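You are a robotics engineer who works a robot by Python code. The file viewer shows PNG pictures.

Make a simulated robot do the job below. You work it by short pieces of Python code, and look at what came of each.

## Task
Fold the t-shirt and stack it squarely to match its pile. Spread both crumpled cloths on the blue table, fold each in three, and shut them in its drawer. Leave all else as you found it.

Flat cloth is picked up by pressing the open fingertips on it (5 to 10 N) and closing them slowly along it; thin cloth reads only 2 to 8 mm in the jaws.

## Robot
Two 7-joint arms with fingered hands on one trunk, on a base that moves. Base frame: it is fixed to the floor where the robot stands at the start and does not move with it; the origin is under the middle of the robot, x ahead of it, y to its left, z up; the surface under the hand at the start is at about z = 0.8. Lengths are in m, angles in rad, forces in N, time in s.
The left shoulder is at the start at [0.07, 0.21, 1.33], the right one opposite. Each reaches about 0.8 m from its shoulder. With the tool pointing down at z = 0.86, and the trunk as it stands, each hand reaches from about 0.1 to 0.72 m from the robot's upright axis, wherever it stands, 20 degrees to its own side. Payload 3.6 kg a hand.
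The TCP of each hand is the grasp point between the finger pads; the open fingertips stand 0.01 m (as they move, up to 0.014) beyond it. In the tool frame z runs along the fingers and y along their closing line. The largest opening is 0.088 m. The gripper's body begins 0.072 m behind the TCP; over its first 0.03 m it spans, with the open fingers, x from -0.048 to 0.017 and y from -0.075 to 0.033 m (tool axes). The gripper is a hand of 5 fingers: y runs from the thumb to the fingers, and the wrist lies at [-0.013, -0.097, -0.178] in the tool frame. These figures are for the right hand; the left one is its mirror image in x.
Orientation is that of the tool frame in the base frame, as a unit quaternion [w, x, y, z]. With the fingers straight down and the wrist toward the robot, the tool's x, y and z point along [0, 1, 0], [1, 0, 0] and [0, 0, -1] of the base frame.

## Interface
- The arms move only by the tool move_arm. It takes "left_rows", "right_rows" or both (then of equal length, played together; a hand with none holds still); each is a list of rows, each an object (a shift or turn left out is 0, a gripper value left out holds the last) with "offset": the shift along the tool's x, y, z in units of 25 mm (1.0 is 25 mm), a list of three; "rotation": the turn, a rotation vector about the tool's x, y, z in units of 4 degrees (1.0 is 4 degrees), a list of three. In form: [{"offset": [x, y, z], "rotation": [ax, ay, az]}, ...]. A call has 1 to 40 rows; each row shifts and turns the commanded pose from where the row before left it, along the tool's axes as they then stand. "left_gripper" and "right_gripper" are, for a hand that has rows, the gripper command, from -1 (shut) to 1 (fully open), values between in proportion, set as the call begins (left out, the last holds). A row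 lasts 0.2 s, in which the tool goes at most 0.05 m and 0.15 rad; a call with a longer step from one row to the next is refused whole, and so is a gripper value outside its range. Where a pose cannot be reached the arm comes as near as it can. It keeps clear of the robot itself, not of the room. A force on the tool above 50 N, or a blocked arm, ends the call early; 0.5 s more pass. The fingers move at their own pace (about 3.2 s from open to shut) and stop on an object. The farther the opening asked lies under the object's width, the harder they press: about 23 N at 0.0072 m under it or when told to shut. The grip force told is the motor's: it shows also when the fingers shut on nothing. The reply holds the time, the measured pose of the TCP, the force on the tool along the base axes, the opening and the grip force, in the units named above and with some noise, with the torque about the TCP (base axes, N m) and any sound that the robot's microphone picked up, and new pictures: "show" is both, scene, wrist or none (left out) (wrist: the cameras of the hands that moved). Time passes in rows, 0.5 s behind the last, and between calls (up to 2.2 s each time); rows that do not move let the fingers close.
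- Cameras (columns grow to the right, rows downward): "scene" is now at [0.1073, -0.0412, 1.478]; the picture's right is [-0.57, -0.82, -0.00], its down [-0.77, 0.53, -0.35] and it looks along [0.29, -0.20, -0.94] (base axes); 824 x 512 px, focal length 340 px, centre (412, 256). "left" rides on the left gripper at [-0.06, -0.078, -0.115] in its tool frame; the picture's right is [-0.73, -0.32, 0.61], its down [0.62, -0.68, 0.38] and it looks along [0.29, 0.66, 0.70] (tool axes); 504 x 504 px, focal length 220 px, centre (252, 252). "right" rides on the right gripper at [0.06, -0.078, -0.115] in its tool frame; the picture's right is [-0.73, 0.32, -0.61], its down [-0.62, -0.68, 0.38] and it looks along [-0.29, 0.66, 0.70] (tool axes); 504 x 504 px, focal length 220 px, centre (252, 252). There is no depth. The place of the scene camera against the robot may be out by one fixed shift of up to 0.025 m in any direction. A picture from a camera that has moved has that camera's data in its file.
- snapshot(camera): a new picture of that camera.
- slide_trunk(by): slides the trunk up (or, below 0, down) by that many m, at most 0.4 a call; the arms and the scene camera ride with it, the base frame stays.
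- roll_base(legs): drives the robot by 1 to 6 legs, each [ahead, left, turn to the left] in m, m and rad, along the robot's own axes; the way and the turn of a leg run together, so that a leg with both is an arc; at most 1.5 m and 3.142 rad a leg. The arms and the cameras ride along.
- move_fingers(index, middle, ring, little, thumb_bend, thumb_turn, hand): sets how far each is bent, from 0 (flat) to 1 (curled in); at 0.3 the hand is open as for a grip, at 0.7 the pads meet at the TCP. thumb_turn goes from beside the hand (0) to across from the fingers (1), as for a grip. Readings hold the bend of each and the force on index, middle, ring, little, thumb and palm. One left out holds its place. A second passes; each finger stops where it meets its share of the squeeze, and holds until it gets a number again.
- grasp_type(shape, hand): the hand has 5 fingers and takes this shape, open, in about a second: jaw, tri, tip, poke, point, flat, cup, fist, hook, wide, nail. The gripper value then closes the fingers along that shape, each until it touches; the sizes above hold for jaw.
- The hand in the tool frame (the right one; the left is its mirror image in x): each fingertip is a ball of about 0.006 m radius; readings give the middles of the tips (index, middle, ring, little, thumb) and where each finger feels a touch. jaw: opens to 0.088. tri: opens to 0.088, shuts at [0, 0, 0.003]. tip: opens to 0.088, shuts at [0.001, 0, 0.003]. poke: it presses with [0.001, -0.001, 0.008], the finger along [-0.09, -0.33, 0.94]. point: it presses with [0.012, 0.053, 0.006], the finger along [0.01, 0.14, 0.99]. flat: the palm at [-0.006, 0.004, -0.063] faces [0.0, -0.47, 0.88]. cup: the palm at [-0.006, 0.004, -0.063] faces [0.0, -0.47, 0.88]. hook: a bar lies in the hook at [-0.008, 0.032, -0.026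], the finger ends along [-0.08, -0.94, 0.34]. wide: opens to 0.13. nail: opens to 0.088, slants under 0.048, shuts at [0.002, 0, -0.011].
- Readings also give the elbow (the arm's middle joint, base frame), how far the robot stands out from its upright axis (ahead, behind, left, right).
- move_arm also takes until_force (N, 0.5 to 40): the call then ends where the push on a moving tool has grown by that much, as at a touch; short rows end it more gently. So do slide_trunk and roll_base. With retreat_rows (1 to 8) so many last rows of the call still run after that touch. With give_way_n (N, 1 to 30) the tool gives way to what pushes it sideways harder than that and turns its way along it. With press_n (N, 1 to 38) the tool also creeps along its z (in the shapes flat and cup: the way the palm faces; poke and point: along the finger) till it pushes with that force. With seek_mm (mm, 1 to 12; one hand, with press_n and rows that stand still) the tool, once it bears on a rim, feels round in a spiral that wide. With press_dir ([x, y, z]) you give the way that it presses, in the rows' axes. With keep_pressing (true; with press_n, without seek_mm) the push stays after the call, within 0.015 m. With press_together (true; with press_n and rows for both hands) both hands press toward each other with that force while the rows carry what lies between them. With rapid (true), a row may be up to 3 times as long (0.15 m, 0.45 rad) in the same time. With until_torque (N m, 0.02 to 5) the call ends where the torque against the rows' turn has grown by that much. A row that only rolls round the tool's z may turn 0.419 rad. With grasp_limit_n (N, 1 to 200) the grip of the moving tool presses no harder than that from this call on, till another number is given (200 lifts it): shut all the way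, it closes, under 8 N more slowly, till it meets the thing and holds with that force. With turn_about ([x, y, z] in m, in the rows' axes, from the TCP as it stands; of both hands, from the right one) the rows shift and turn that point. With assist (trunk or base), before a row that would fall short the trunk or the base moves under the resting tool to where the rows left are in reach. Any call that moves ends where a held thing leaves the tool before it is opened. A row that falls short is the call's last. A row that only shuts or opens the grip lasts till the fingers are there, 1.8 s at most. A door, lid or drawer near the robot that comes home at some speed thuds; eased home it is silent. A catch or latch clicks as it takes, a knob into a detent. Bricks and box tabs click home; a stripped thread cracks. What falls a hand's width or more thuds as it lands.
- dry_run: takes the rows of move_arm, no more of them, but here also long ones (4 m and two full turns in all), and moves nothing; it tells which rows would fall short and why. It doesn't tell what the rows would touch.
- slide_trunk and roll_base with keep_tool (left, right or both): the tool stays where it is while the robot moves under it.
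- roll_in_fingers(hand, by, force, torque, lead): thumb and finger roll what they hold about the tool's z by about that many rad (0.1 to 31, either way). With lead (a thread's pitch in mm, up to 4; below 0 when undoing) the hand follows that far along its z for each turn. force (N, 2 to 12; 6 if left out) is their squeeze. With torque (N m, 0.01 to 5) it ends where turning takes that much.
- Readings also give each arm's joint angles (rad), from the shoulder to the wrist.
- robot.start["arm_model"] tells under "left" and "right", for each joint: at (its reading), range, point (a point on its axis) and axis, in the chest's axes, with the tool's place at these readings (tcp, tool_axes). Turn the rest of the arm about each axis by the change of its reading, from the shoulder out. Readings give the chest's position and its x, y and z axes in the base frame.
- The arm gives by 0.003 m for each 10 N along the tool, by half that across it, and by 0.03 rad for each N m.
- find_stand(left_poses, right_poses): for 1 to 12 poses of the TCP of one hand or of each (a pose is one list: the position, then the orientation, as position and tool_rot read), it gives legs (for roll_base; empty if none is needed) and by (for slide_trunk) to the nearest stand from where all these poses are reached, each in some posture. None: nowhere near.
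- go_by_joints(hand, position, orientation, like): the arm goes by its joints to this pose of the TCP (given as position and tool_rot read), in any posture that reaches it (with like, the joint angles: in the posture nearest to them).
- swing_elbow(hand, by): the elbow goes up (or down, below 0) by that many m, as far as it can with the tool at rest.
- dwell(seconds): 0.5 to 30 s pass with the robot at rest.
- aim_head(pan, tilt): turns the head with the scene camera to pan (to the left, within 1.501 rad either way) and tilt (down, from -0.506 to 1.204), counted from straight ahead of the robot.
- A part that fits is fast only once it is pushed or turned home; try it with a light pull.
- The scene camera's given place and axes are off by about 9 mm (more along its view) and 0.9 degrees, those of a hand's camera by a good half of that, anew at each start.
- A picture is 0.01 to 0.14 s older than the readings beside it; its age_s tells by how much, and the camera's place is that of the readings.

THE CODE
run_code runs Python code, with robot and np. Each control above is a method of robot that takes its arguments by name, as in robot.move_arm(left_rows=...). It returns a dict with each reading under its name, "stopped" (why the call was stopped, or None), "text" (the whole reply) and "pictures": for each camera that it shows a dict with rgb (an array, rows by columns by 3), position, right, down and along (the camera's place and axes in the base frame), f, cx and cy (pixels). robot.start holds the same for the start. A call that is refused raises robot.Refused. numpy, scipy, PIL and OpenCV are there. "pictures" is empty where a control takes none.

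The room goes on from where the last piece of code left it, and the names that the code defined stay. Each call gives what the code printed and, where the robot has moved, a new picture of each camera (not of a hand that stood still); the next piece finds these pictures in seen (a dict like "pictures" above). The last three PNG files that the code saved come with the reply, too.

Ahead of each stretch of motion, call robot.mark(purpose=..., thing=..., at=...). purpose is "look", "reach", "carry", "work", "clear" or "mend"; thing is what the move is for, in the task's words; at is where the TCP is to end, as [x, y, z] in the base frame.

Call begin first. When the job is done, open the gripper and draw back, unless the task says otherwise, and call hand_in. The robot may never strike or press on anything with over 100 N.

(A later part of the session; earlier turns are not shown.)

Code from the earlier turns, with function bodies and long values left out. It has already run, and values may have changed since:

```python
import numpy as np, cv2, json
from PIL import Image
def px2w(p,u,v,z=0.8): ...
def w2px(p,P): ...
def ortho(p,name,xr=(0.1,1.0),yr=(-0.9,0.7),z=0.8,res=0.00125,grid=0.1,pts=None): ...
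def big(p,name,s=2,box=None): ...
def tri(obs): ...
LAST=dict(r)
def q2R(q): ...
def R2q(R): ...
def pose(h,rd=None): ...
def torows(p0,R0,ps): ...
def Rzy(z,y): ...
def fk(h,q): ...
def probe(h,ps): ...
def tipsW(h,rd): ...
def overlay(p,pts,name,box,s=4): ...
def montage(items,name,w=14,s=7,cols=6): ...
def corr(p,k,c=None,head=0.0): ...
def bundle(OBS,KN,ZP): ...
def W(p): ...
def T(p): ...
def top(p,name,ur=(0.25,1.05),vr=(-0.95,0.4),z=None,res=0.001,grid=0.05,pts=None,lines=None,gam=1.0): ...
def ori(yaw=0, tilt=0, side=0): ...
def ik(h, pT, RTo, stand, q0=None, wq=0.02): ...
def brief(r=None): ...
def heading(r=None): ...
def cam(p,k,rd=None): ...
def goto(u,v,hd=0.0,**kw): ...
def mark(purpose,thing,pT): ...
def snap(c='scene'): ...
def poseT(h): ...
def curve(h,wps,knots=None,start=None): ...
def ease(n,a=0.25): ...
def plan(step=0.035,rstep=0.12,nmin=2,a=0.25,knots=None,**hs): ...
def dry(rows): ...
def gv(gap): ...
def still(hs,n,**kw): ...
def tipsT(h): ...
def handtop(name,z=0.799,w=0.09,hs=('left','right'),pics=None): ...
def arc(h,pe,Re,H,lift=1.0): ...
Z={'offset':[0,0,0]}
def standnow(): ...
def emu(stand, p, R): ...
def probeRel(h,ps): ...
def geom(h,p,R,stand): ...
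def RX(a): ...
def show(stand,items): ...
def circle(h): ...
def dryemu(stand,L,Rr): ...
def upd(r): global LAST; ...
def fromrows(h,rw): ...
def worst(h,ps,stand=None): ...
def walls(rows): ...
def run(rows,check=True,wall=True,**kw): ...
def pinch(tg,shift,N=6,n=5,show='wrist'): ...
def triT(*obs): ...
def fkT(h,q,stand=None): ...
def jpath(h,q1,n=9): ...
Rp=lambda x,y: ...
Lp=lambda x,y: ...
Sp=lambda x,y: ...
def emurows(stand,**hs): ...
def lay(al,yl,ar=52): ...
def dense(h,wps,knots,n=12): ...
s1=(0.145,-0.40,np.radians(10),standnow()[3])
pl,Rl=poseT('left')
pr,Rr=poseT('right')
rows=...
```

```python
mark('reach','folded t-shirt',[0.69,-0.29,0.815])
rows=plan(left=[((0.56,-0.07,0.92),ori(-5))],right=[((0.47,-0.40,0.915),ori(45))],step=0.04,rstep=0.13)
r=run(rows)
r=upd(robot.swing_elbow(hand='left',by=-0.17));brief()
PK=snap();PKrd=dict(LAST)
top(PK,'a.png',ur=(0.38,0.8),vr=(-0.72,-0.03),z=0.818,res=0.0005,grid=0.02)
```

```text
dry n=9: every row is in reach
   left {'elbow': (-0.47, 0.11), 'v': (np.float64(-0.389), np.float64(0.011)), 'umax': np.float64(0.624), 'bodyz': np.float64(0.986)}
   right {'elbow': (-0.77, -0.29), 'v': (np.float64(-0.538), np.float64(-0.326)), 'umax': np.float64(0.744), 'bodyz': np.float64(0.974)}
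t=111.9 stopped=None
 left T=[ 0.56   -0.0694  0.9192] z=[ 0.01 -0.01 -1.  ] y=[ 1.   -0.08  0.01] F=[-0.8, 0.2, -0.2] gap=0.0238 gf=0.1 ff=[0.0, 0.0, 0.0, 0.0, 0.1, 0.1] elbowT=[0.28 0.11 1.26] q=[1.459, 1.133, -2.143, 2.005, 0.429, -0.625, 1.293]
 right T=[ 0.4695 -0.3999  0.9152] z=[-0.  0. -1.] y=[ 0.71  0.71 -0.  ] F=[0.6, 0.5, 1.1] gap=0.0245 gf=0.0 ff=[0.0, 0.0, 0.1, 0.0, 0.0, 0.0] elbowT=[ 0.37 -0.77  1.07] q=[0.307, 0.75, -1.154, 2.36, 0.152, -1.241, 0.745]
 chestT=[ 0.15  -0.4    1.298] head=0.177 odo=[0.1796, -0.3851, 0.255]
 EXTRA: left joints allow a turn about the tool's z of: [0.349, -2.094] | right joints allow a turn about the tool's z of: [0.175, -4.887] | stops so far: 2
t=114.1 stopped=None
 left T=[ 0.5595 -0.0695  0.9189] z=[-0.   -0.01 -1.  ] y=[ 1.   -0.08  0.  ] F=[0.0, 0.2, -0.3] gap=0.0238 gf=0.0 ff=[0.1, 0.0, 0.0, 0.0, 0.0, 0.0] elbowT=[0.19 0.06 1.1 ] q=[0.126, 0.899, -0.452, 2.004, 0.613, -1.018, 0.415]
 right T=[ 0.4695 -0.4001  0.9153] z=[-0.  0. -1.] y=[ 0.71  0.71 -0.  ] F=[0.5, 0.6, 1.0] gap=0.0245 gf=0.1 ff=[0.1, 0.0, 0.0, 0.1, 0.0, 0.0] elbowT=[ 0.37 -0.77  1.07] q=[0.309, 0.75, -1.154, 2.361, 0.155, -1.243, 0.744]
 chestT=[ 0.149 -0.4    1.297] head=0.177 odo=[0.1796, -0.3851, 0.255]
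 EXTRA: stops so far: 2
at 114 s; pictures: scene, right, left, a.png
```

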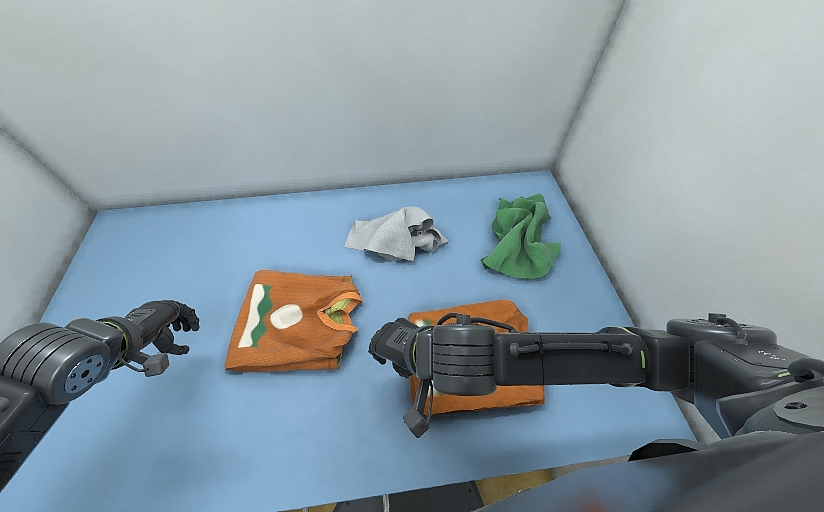

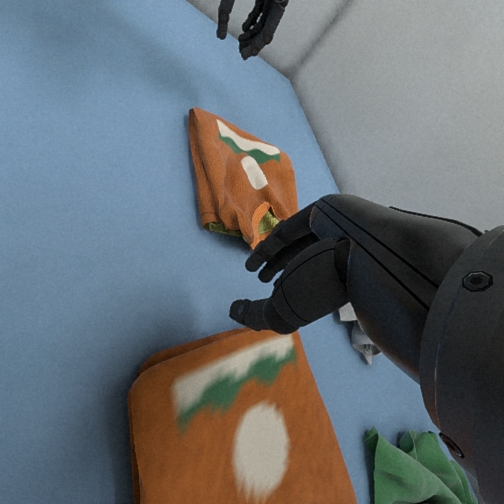

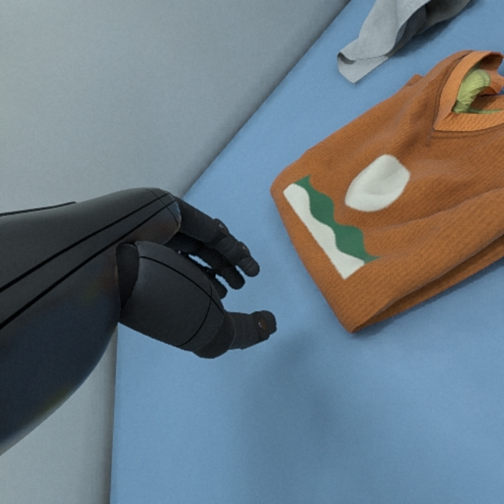

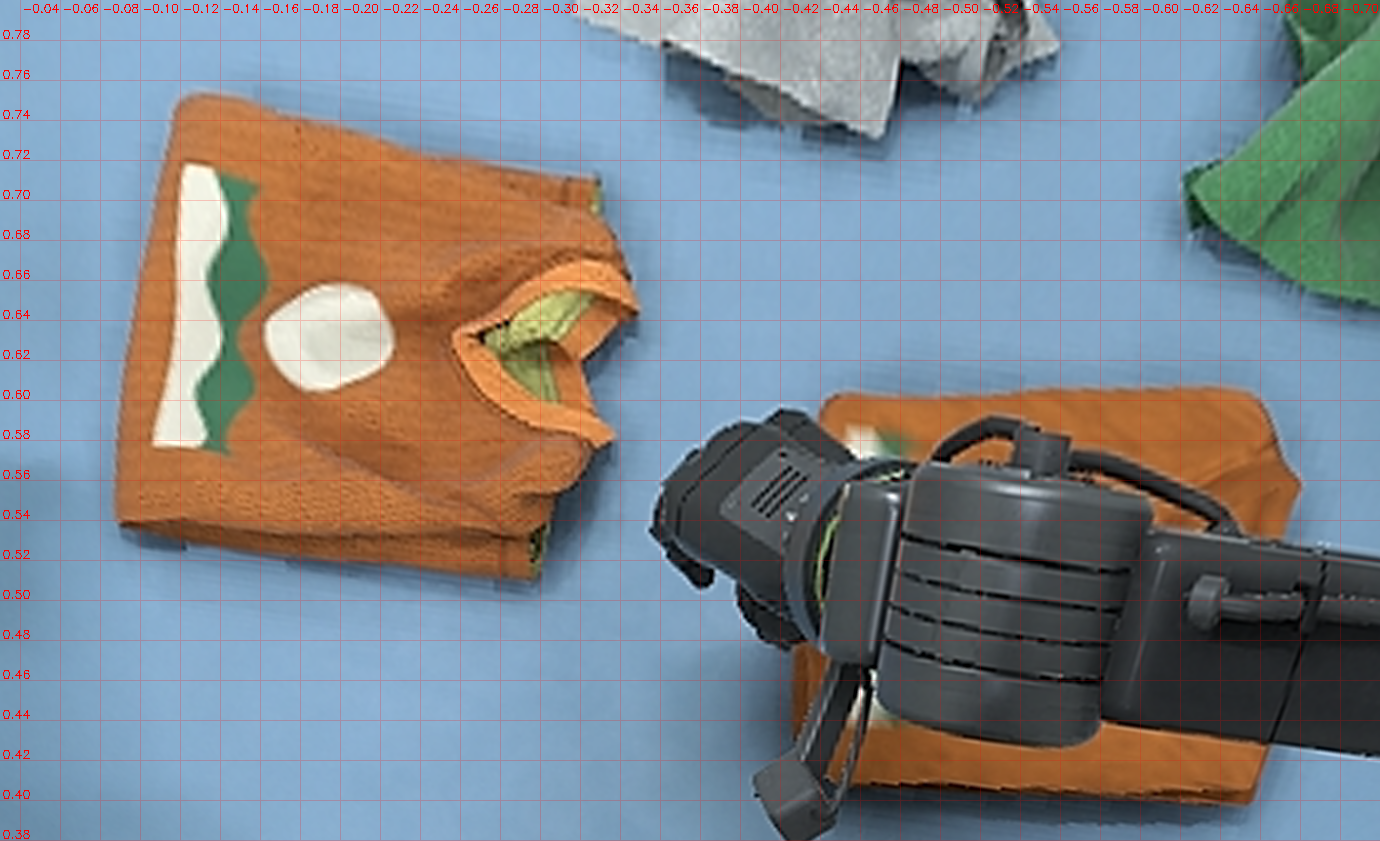

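```python
cs,cl,cr=snap('scene'),snap('left'),snap('right')
big(cl,'a.png',4,(264,30,504,340))
big(cs,'b.png',7,(220,260,370,380))
big(cr,'c.png',7,(180,100,310,255))
```

```text
at 114 s; pictures: a.png, b.png, c.png
```

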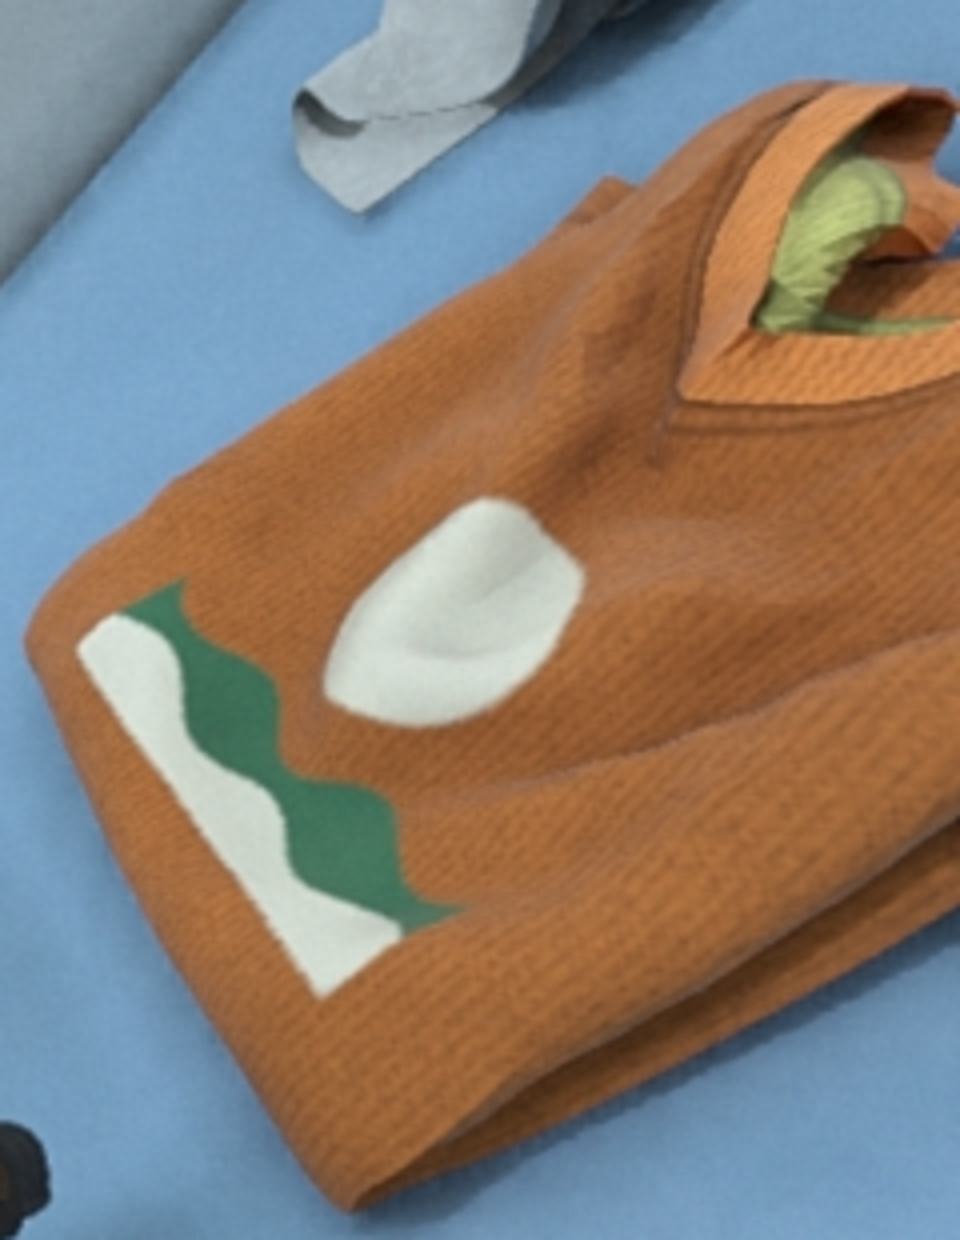

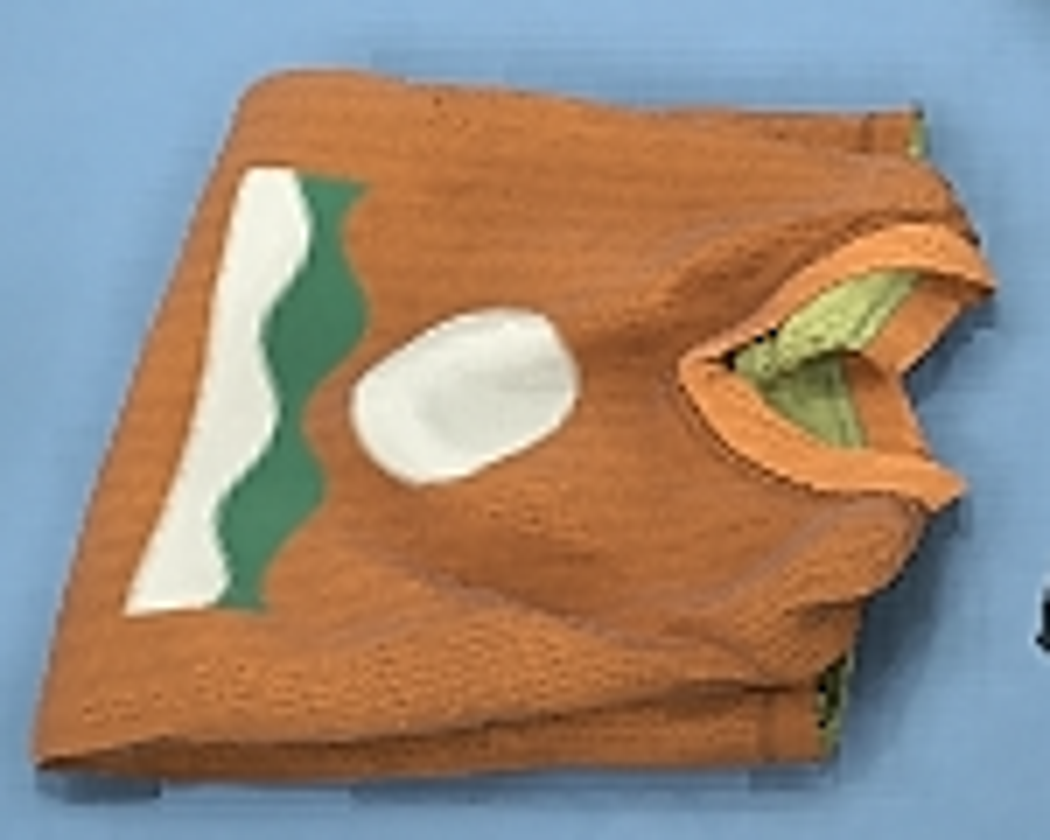

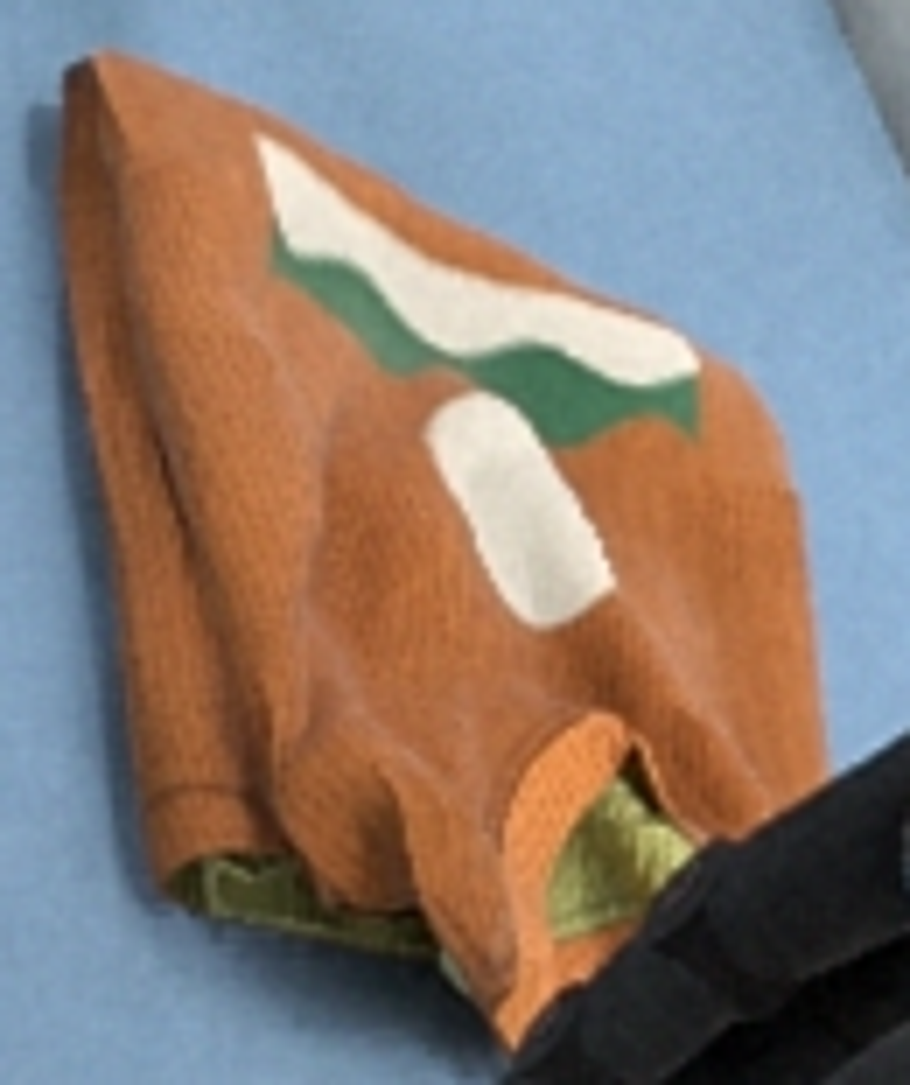

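```python
Rp=lambda x,y:(cr,180+x/7,100+y/7);Lp=lambda x,y:(cl,264+x/4,30+y/4);Sp=lambda x,y:(cs,220+x/7,260+y/7)
print('fold near',triT(Rp(85,55),Lp(352,1212),Sp(33,765)))
print('print near',triT(Rp(257,133),Lp(322,997),Sp(123,614)))
print('green near',triT(Rp(275,275),Lp(465,910),Sp(268,612)))
print('green far',triT(Rp(697,442),Lp(185,577),Sp(368,184)))
print('neck low',triT(Rp(610,715),Lp(682,392),Sp(682,365)))
print('collar tip near',triT(Rp(510,1050),Sp(965,485)))
print('collar tip far',triT(Lp(955,100),Sp(997,290)))
print('hem near',triT(Rp(165,890),Sp(828,755)))
print('hem far',triT(Lp(610,177),Sp(917,110)))
print('shoulder near crease',triT(Rp(385,765),Sp(790,615)))
print('shoulder near edge',triT(Rp(280,830),Sp(800,685)))
for stand in [(0.16,-0.3,np.radians(-22),1.297),(0.13,-0.33,np.radians(-22),1.297),(0.13,-0.35,np.radians(-15),1.297)]:
    L=[((0.69,-0.30,0.815),ori(-35)),((0.6,-0.42,1.06),ori(-30)),((0.575,-0.635,0.86),ori(-26))]
    R_=[((0.53,-0.275,0.815),ori(15)),((0.44,-0.42,1.06),ori(20)),((0.42,-0.635,0.86),ori(24))]
    print(np.round(stand,2),[geom('left',p,R,stand) for p,R in L],[geom('right',p,R,stand) for p,R in R_])
    dryemu(stand,[((0.66,-0.15,0.9),ori(-35))]+L,[((0.45,-0.42,0.9),ori(15))]+R_)
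```

```text
fold near (array([ 0.54 , -0.088,  0.817]), [[-1.6, -0.9], [-0.8, -1.9], [0.3, -0.6]])
print near (array([ 0.572, -0.113,  0.832]), [[-0.4, -0.4], [-0.5, -0.2], [0.5, -0.3]])
green near (array([ 0.571, -0.148,  0.824]), [[-0.9, -0.2], [-0.2, -0.9], [0.0, -0.4]])
green far (array([ 0.696, -0.167,  0.835]), [[-0.1, -0.1], [-0.9, -0.2], [0.5, 0.3]])
neck low (array([ 0.627, -0.26 ,  0.83 ]), [[-0.1, -0.1], [0.7, 0.3], [-0.0, -0.4]])
collar tip near (array([ 0.585, -0.335,  0.811]), [[1.0, 1.0], [-0.8, 0.6]])
collar tip far (array([ 0.646, -0.349,  0.816]), [[1.1, 0.4], [-0.1, -0.4]])
hem near (array([ 0.516, -0.296,  0.805]), [[-0.3, -0.2], [0.2, -0.3]])
hem far (array([ 0.714, -0.328,  0.812]), [[-0.5, -0.2], [0.1, 0.2]])
shoulder near crease (array([ 0.539, -0.293,  0.849]), [[0.3, 0.2], [-0.1, 0.1]])
shoulder near edge (array([ 0.53 , -0.292,  0.825]), [[-0.8, -0.6], [0.5, -0.6]])
[ 0.16 -0.3  -0.38  1.3 ] [(np.float64(0.4498742093849704), 48, (-0.38, 0.01)), (np.float64(0.3229613402257394), 3, (-0.43, -0.08)), (np.float64(0.552903704800251), 7, (-0.43, -0.29))] [(np.float64(0.47147070357318716), 25, (-0.58, -0.25)), (np.float64(0.223121128223611), 4, (-0.76, -0.22)), (np.float64(0.3621911339581815), 37, (-0.82, -0.4))]
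dry n=4: right hand would fall short: row 3, 4 (row 3: joint 4, 6 at its end (1 is at the shoulder); short by 0.026 m and 0.0 rad; another posture of the arm reaches the last pose; with assist the robot looks for a place from which the rows are in reach)
[ 0.13 -0.33 -0.38  1.3 ] [(np.float64(0.4657828388215972), 52, (-0.39, -0.01)), (np.float64(0.32488310165286466), 4, (-0.47, -0.07)), (np.float64(0.5403476703489676), 20, (-0.46, -0.3))] [(np.float64(0.504202296375561), 17, (-0.57, -0.28)), (np.float64(0.2595615048955567), 4, (-0.76, -0.25)), (np.float64(0.36676689408913055), 37, (-0.84, -0.4))]
dry n=4: every row is in reach
[ 0.13 -0.35 -0.26  1.3 ] [(np.float64(0.4814801394070538), 50, (-0.38, -0.02)), (np.float64(0.3395646551154661), 5, (-0.47, -0.07)), (np.float64(0.5465959665509839), 13, (-0.46, -0.3))] [(np.float64(0.4974249224183568), 20, (-0.58, -0.29)), (np.float64(0.24308859037751102), 3, (-0.76, -0.26)), (np.float64(0.34385003523472335), 42, (-0.86, -0.4))]
dry n=4: right hand would fall short: row 4 (row 4: joint 4 at its end (1 is at the shoulder); short by 0.258 m and 0.052 rad; another posture of the arm reaches the last pose; with assist the robot looks for a place from which the rows are in reach)
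at 114 s; pictures: scene
```

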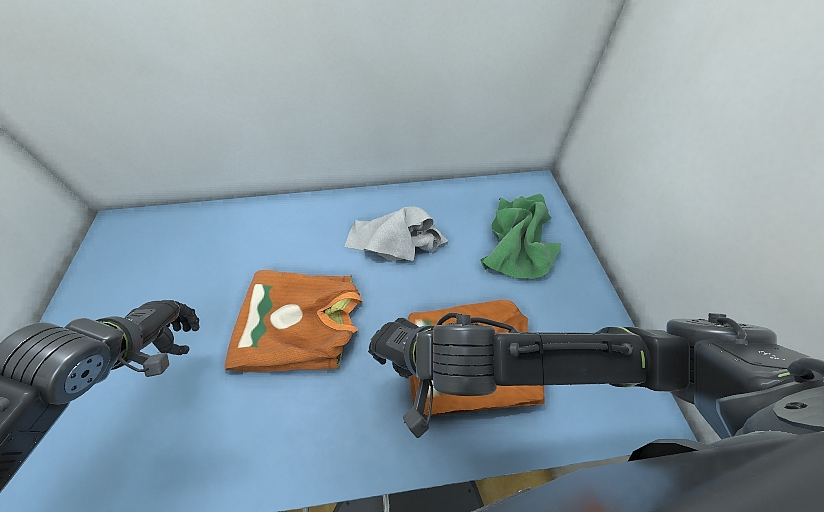

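```python
def carrypath(pl,pr,yl,yr):
    c0=(pl+pr)/2;d0=pl-pr;a0=np.arctan2(d0[1],d0[0]);Ld=np.linalg.norm(d0[:2]);a1=np.radians(-1)
    cs_=[((c0[0]-0.005,c0[1]-0.005,0.87),0.05),((0.56,-0.35,0.99),0.5),((0.506,-0.45,1.035),1),((0.502,-0.55,0.985),1),((0.501,-0.605,0.905),1),((0.501,-0.62,0.858),1)]
    L=[];R_=[]
    for c,k in cs_:
        a=a0+(a1-a0)*k;dv=0.5*Ld*np.array([np.cos(a),np.sin(a),0]);dy=np.degrees(a-a0)
        L.append((np.array(c)+dv,ori(yl+dy)));R_.append((np.array(c)-dv,ori(yr+dy)))
    return L,R_
s1=(0.11,-0.32,np.radians(-22),standnow()[3])
L,R_=carrypath(np.array([0.692,-0.304,0.816]),np.array([0.543,-0.279,0.816]),-25,5)
L=[((0.66,-0.2,0.9),ori(-25)),((0.692,-0.304,0.816),ori(-25))]+L;R_=[((0.45,-0.42,0.9),ori(15)),((0.543,-0.279,0.816),ori(5))]+R_
print(worst('left',L,s1),worst('right',R_,s1))
ok=dryemu(s1,L,R_)
if ok:
    r=goto(*s1[:3]);brief()
    r=upd(robot.aim_head(pan=0.1,tilt=1.0))
    top(cam(r['pictures']['scene'],'S'),'a.png',ur=(0.38,0.8),vr=(-0.72,-0.03),z=0.815,res=0.0006,grid=0.05)
```

```text
{'elbow': (-0.46, 0.08), 'v': (np.float64(-0.682), np.float64(-0.087)), 'umax': np.float64(0.767), 'bodyz': np.float64(0.896)} {'elbow': (-0.83, -0.24), 'v': (np.float64(-0.714), np.float64(-0.201)), 'umax': np.float64(0.607), 'bodyz': np.float64(0.896)}
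dry n=8: every row is in reach
t=116.2 stopped=None
 left T=[ 0.6348 -0.2609  0.919 ] z=[-0. -0. -1.] y=[ 0.8 -0.6 -0. ] F=[-0.2, 0.3, -0.5] gap=0.0238 gf=0.1 ff=[0.0, 0.0, 0.0, 0.0, 0.1, 0.1] elbowT=[0.39 0.04 1.1 ] q=[0.127, 0.897, -0.454, 2.005, 0.609, -1.019, 0.417]
 right T=[ 0.3839 -0.4939  0.9151] z=[-0.  0. -1.] y=[0.97 0.23 0.  ] F=[-0.1, 0.4, 1.0] gap=0.0245 gf=0.2 ff=[0.0, 0.1, 0.0, 0.0, 0.0, 0.1] elbowT=[ 0.11 -0.75  1.07] q=[0.309, 0.75, -1.154, 2.361, 0.155, -1.243, 0.744]
 chestT=[ 0.112 -0.326  1.297] head=-0.379 odo=[0.1372, -0.3147, -0.293]
 EXTRA: stops so far: 2
at 117 s; pictures: scene, right, left, a.png
```

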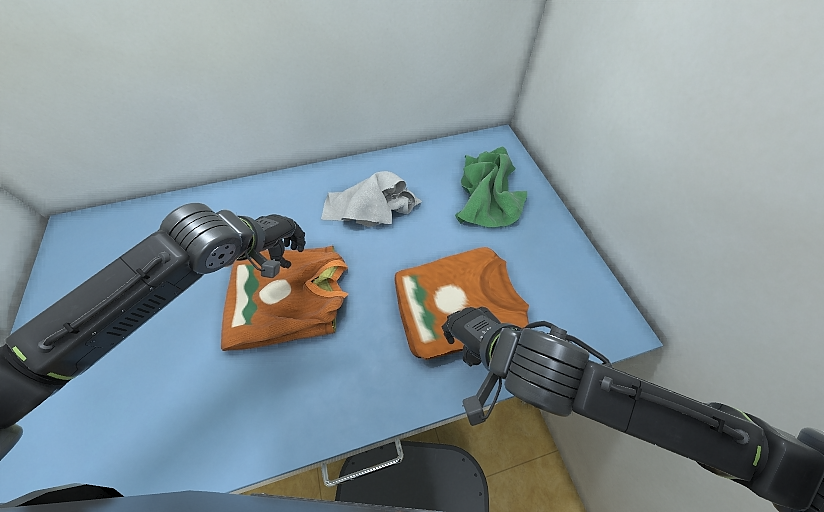

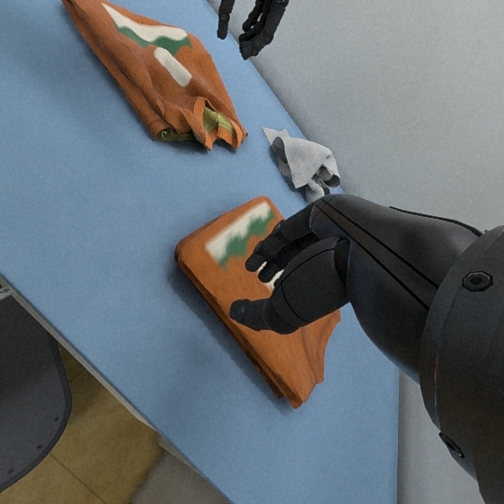

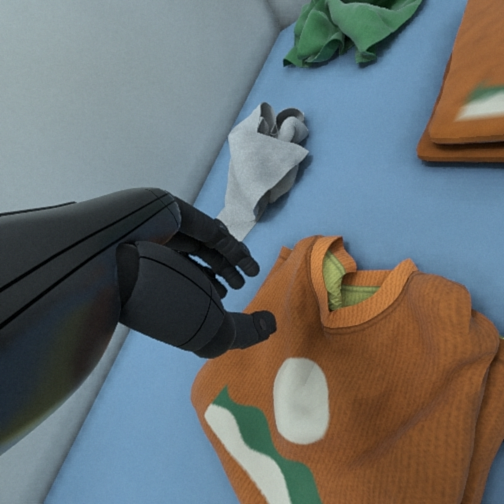

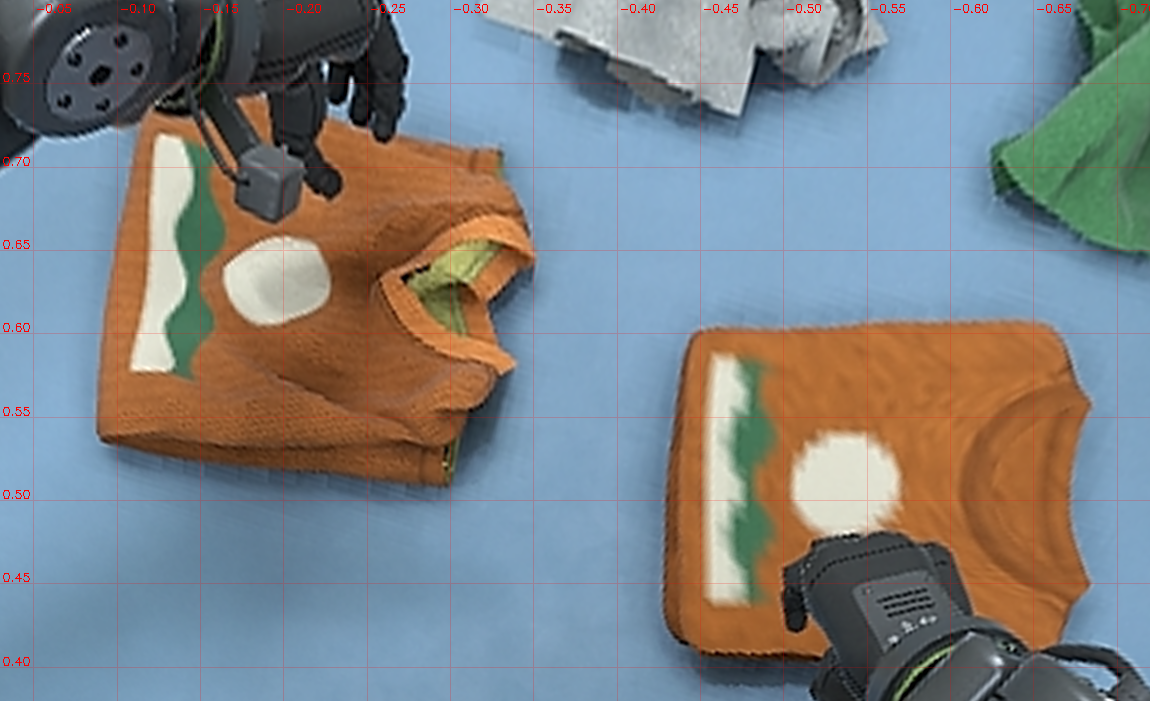

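```python
mark('reach','folded t-shirt',[0.705,-0.31,0.816])
rows=plan(left=[((0.668,-0.295,0.90),ori(-30)),((0.680,-0.307,0.862),ori(-25))],right=[((0.51,-0.32,0.905),ori(8)),((0.551,-0.285,0.865),ori(5))],step=0.035,knots=[0.75,1])
pl0,pr0=(np.array((0.680,-0.307,0.862)),ori(-25)),(np.array((0.551,-0.285,0.865)),ori(5))
fl=curve('left',[((0.682,-0.308,0.834),None),((0.706,-0.311,0.824),None)],start=pl0);fr=curve('right',[((0.549,-0.284,0.834),None),((0.530,-0.280,0.824),None)],start=pr0)
ss=np.linspace(0,1,8)[1:]
rows['left_rows']+=torows(*pl0,[fl(x) for x in ss]);rows['right_rows']+=torows(*pr0,[fr(x) for x in ss])
r=run(rows,show='both')
handtop('a.png',z=0.812,pics=r['pictures'])
top(snap(),'b.png',ur=(0.42,0.8),vr=(-0.45,-0.03),z=0.815,res=0.0005,grid=0.02)
```

```text
dry n=18: every row is in reach
   left {'elbow': (-0.41, 0.06), 'v': (np.float64(-0.357), np.float64(-0.133)), 'umax': np.float64(0.781), 'bodyz': np.float64(0.904)}
   right {'elbow': (-0.79, -0.25), 'v': (np.float64(-0.578), np.float64(-0.202)), 'umax': np.float64(0.615), 'bodyz': np.float64(0.904)}
t=121.6 stopped=None
 left T=[ 0.7056 -0.3107  0.8239] z=[-0.  0. -1.] y=[ 0.91 -0.42 -0.  ] F=[-1.0, 0.3, 0.3] gap=0.0234 gf=0.1 ff=[0.0, 0.0, 0.0, 0.0, 0.0, 0.0] elbowT=[ 0.41 -0.06  1.05] q=[0.33, 0.536, -0.572, 1.468, 0.344, -0.906, 0.473]
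 right T=[ 0.5308 -0.2795  0.8241] z=[-0. -0. -1.] y=[ 1.    0.09 -0.  ] F=[0.8, 0.5, 0.9] gap=0.0245 gf=0.1 ff=[0.0, 0.0, 0.0, 0.0, 0.0, 0.1] elbowT=[ 0.29 -0.55  1.06] q=[0.658, -0.124, -1.585, 1.311, 0.066, -1.159, 1.194]
 chestT=[ 0.113 -0.324  1.297] head=-0.379 odo=[0.1372, -0.3147, -0.293]
 EXTRA: left joints allow a turn about the tool's z of: [1.745, -0.698] | right joints allow a turn about the tool's z of: [0.175, -1.047] | stops so far: 2
at 122 s; pictures: scene, right, left, a.png, b.png
```

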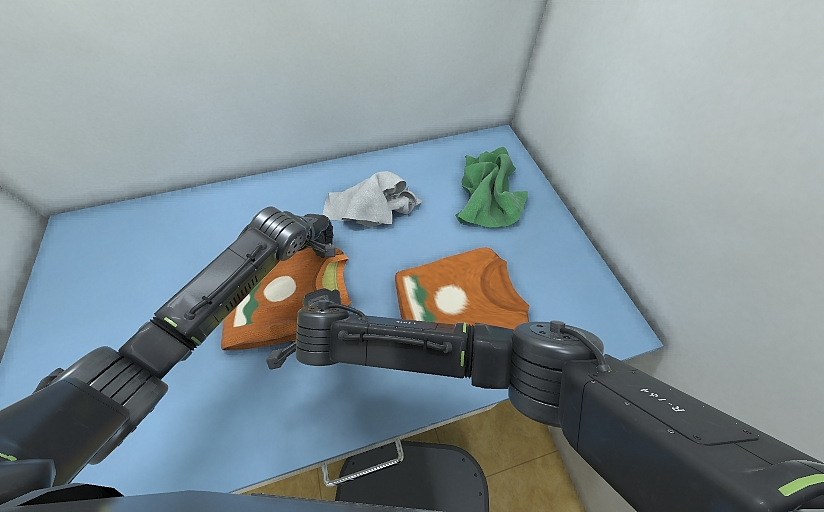

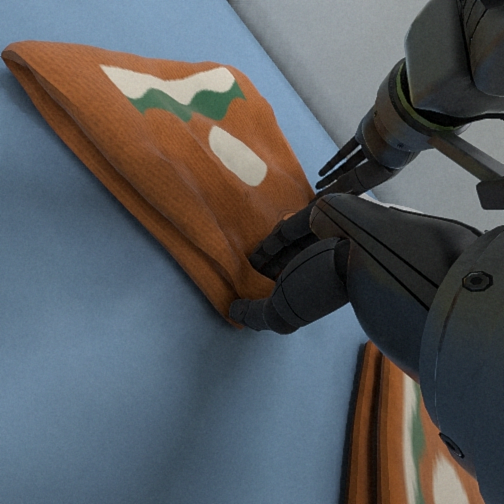

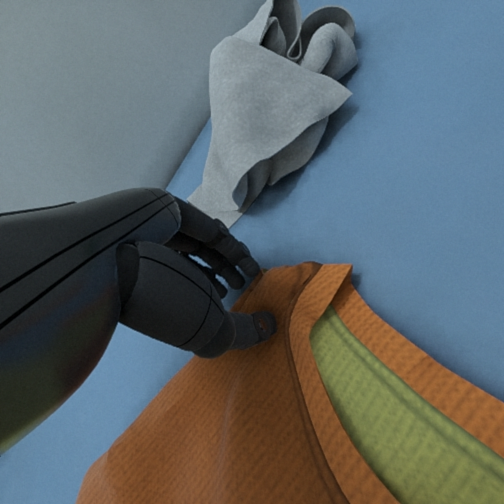

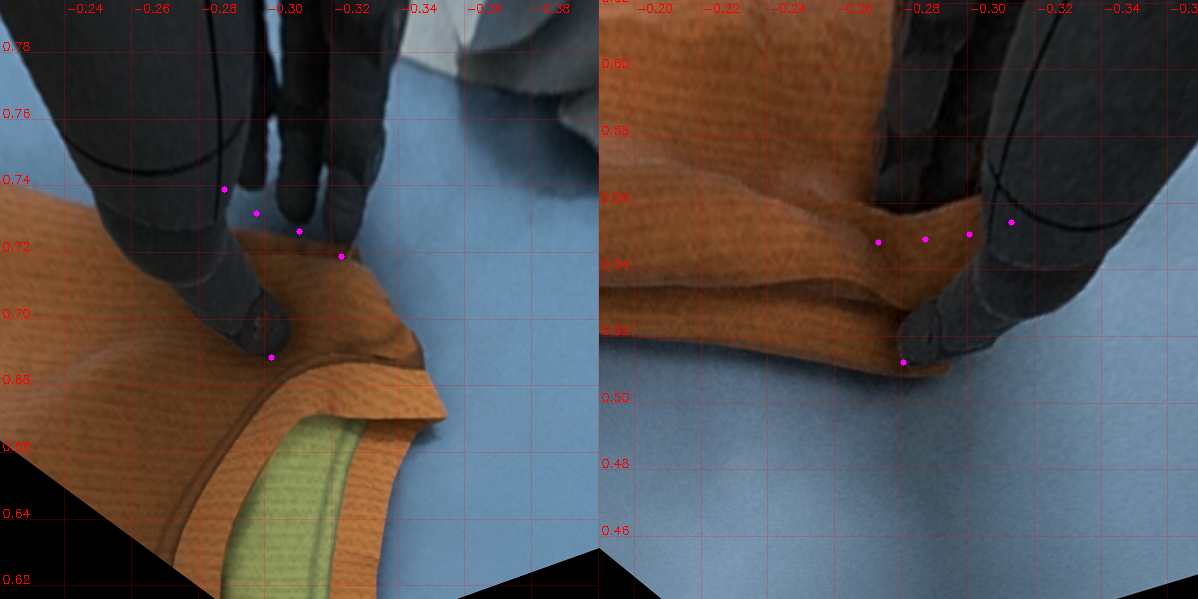

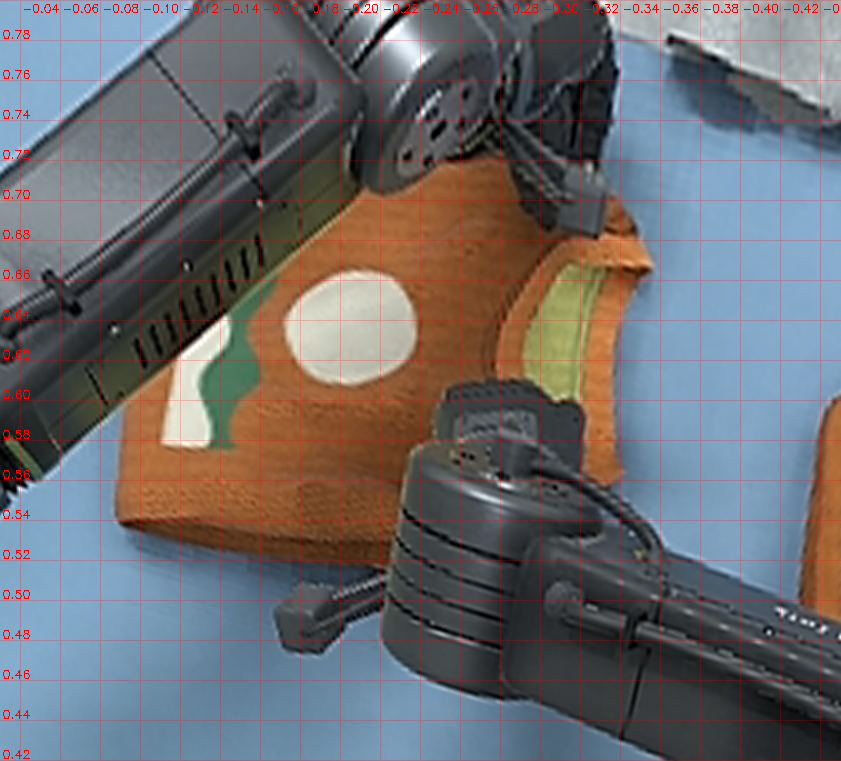

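```python
r=pinch({'left':(0.705,-0.310,0.816),'right':(0.530,-0.279,0.816)},{'left':-0.011,'right':0.011},N=7)
print(r['left_fingertips'],r['right_fingertips'])
pl,_=poseT('left');pr,_=poseT('right')
CL,CR=carrypath(pl,pr,-25,5)
mark('carry','folded t-shirt',[0.501,-0.62,0.858])
r=run(plan(left=CL[:1],right=CR[:1],step=0.015))
```

```text
dry n=5: every row is in reach
   left {'elbow': (-0.38, -0.04), 'v': (np.float64(-0.357), np.float64(-0.197)), 'umax': np.float64(0.78), 'bodyz': np.float64(0.896)}
   right {'elbow': (-0.56, -0.28), 'v': (np.float64(-0.361), np.float64(-0.201)), 'umax': np.float64(0.594), 'bodyz': np.float64(0.896)}
t=123.0 stopped=None
 left T=[ 0.7051 -0.3103  0.8173] z=[-0.01  0.   -1.  ] y=[ 0.91 -0.42 -0.01] F=[-0.9, 1.1, 8.1] gap=0.0238 gf=0.1 ff=[0.0, 0.1, 0.0, 0.0, 0.1, 0.1] elbowT=[ 0.41 -0.07  1.05] q=[0.332, 0.527, -0.574, 1.44, 0.344, -0.885, 0.464]
 right T=[ 0.5292 -0.2788  0.8173] z=[ 0.  0. -1.] y=[1.   0.09 0.  ] F=[1.9, 0.1, 6.1] gap=0.0250 gf=0.1 ff=[0.1, 0.0, 0.0, 0.1, 0.0, 0.0] elbowT=[ 0.29 -0.55  1.06] q=[0.646, -0.131, -1.588, 1.285, 0.052, -1.138, 1.199]
 chestT=[ 0.111 -0.324  1.297] head=-0.379 odo=[0.1372, -0.3147, -0.293]
 EXTRA: left joints allow a turn about the tool's z of: [1.571, -0.698] | right joints allow a turn about the tool's z of: [0.175, -1.047] | stops so far: 2
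   left {'elbow': (-0.38, -0.03), 'v': (np.float64(-0.356), np.float64(-0.193)), 'umax': np.float64(0.778), 'bodyz': np.float64(0.898)}
   right {'elbow': (-0.55, -0.28), 'v': (np.float64(-0.36), np.float64(-0.2)), 'umax': np.float64(0.604), 'bodyz': np.float64(0.897)}
t=125.3 stopped=None
 left T=[ 0.696  -0.3059  0.8185] z=[-0. -0. -1.] y=[ 0.91 -0.42  0.  ] F=[1.7, 0.2, 8.1] gap=0.0000 gf=10.4 ff=[0.0, 0.0, 0.0, 0.0, 0.1, 0.0] elbowT=[ 0.4  -0.06  1.05] q=[0.295, 0.545, -0.565, 1.489, 0.33, -0.892, 0.483]
 right T=[ 0.5401 -0.2778  0.8177] z=[-0.  0. -1.] y=[ 1.    0.09 -0.  ] F=[-0.3, 0.0, 7.1] gap=0.0000 gf=10.0 ff=[0.0, 0.1, 0.1, 0.0, 0.0, 0.1] elbowT=[ 0.29 -0.54  1.06] q=[0.658, -0.155, -1.574, 1.234, 0.07, -1.114, 1.178]
 chestT=[ 0.111 -0.324  1.297] head=-0.379 odo=[0.1372, -0.3147, -0.293]
 EXTRA: left joints allow a turn about the tool's z of: [1.745, -0.698] | right joints allow a turn about the tool's z of: [0.0, -1.047] | stops so far: 2
[[-0.0083, 0.0005, 0.0024], [0.0112, 0.0021, 0.0053], [0.0231, -0.0006, 0.0014], [0.0361, 0.0011, -0.0107], [-0.0002, -0.011, 0.0044]] [[0.0092, 0.0025, 0.003], [-0.0096, 0.0051, 0.004], [-0.0228, -0.0015, 0.001], [-0.0361, -0.0004, -0.0102], [-0.0009, -0.0082, 0.0039]]
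dry n=5: every row is in reach
   left {'elbow': (-0.4, -0.01), 'v': (np.float64(-0.357), np.float64(-0.193)), 'umax': np.float64(0.77), 'bodyz': np.float64(0.905)}
   right {'elbow': (-0.57, -0.27), 'v': (np.float64(-0.366), np.float64(-0.201)), 'umax': np.float64(0.603), 'bodyz': np.float64(0.904)}
t=127.9 stopped=None
 left T=[ 0.6906 -0.3096  0.8661] z=[-0.  0. -1.] y=[ 0.91 -0.42 -0.  ] F=[-0.5, -0.2, -1.0] gap=0.0000 gf=10.3 ff=[0.0, 0.1, 0.1, 0.0, 0.0, 0.1] elbowT=[ 0.4  -0.05  1.05] q=[0.297, 0.59, -0.538, 1.663, 0.353, -1.047, 0.511]
 right T=[ 0.5351 -0.285   0.8674] z=[-0. -0. -1.] y=[ 1.    0.09 -0.  ] F=[0.5, 0.7, 0.7] gap=0.0000 gf=10.2 ff=[0.1, 0.0, 0.1, 0.0, 0.1, 0.1] elbowT=[ 0.3  -0.56  1.07] q=[0.695, -0.094, -1.524, 1.45, 0.112, -1.276, 1.138]
 chestT=[ 0.113 -0.324  1.297] head=-0.379 odo=[0.1372, -0.3147, -0.293]
 EXTRA: left joints allow a turn about the tool's z of: [1.92, -0.524] | right joints allow a turn about the tool's z of: [0.175, -1.396] | stops so far: 2
at 128 s; pictures: scene, right, left
```

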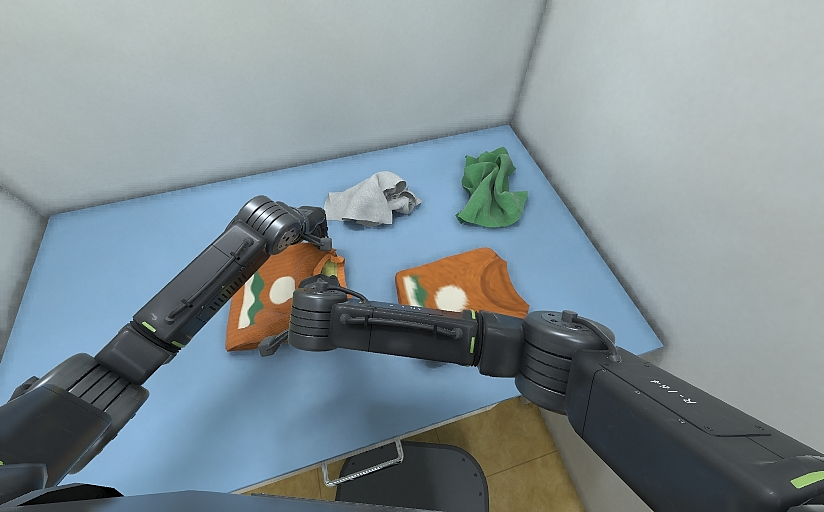

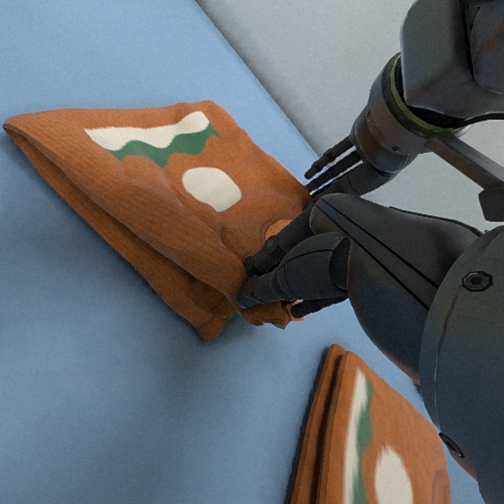

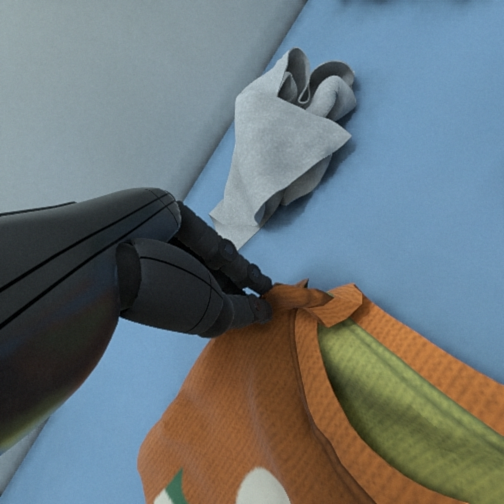

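```python
cs,cl,cr=snap('scene'),snap('left'),snap('right')
big(cl,'a.png',5,(190,240,390,400))
big(cr,'c.png',5,(130,150,350,360))
print(T(px2w(cl,306,281,0.808)).round(3),T(px2w(cr,207,340,0.805)).round(3))
```

```text
[ 0.7   -0.336  0.808] [ 0.513 -0.301  0.805]
at 128 s; pictures: a.png, c.png
```

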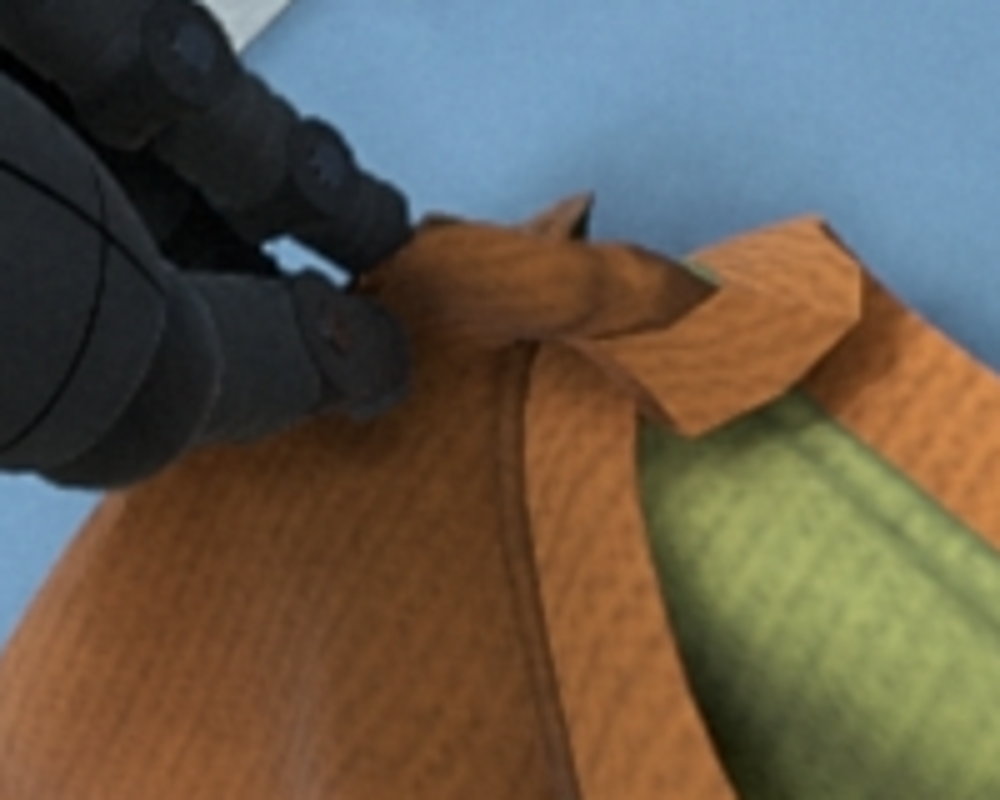

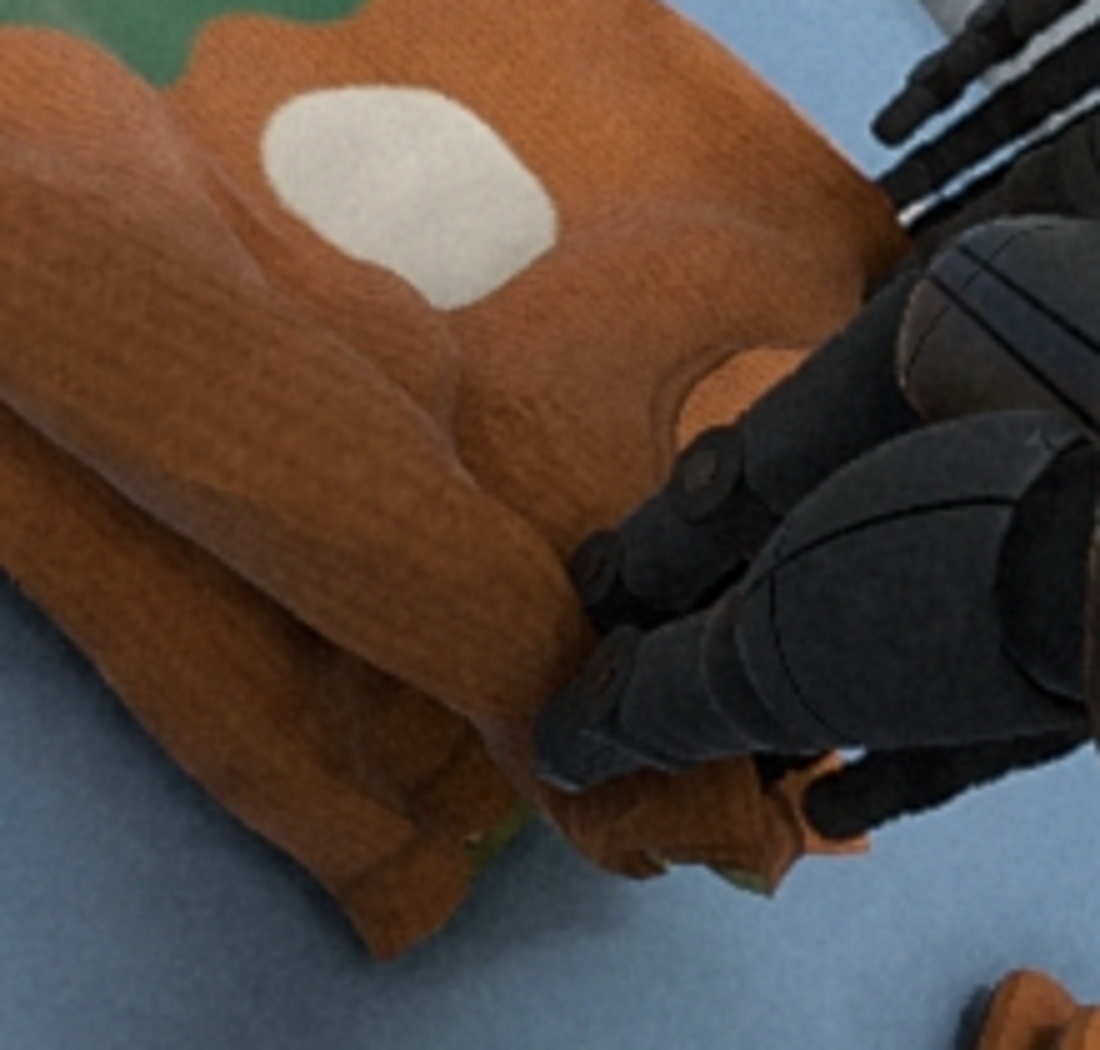

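```python
mark('mend','folded t-shirt, hem not caught',[0.54,-0.278,0.828])
A=cl
r=run(plan(left=[((0.696,-0.306,0.838),None)],right=[((0.539,-0.278,0.836),None)],step=0.015),show='both')
a=Image.fromarray(A['rgb']).crop((190,240,390,400)).resize((700,560),Image.BICUBIC);b=Image.fromarray(r['pictures']['left']['rgb']).crop((190,240,390,400)).resize((700,560),Image.BICUBIC)
Image.fromarray(np.hstack([a,b])).save('a.png')
```

```text
dry n=3: every row is in reach
   left {'elbow': (-0.4, -0.02), 'v': (np.float64(-0.355), np.float64(-0.193)), 'umax': np.float64(0.771), 'bodyz': np.float64(0.918)}
   right {'elbow': (-0.57, -0.27), 'v': (np.float64(-0.365), np.float64(-0.2)), 'umax': np.float64(0.603), 'bodyz': np.float64(0.916)}
t=129.0 stopped=None
 left T=[ 0.6957 -0.3057  0.8383] z=[-0.  0. -1.] y=[ 0.91 -0.42 -0.  ] F=[-0.2, 0.4, -0.1] gap=0.0000 gf=10.0 ff=[0.0, 0.1, 0.0, 0.0, 0.0, 0.0] elbowT=[ 0.4  -0.05  1.05] q=[0.293, 0.567, -0.548, 1.564, 0.342, -0.956, 0.489]
 right T=[ 0.5387 -0.2774  0.8369] z=[ 0. -0. -1.] y=[1.   0.09 0.  ] F=[-0.1, -0.2, 1.6] gap=0.0000 gf=9.9 ff=[0.0, 0.0, 0.0, 0.1, 0.1, 0.1] elbowT=[ 0.3  -0.55  1.06] q=[0.672, -0.138, -1.564, 1.318, 0.079, -1.182, 1.171]
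 chestT=[ 0.113 -0.324  1.297] head=-0.379 odo=[0.1372, -0.3147, -0.293]
 EXTRA: left joints allow a turn about the tool's z of: [1.745, -0.524] | right joints allow a turn about the tool's z of: [0.175, -1.047] | stops so far: 2
at 130 s; pictures: scene, right, left, a.png
```

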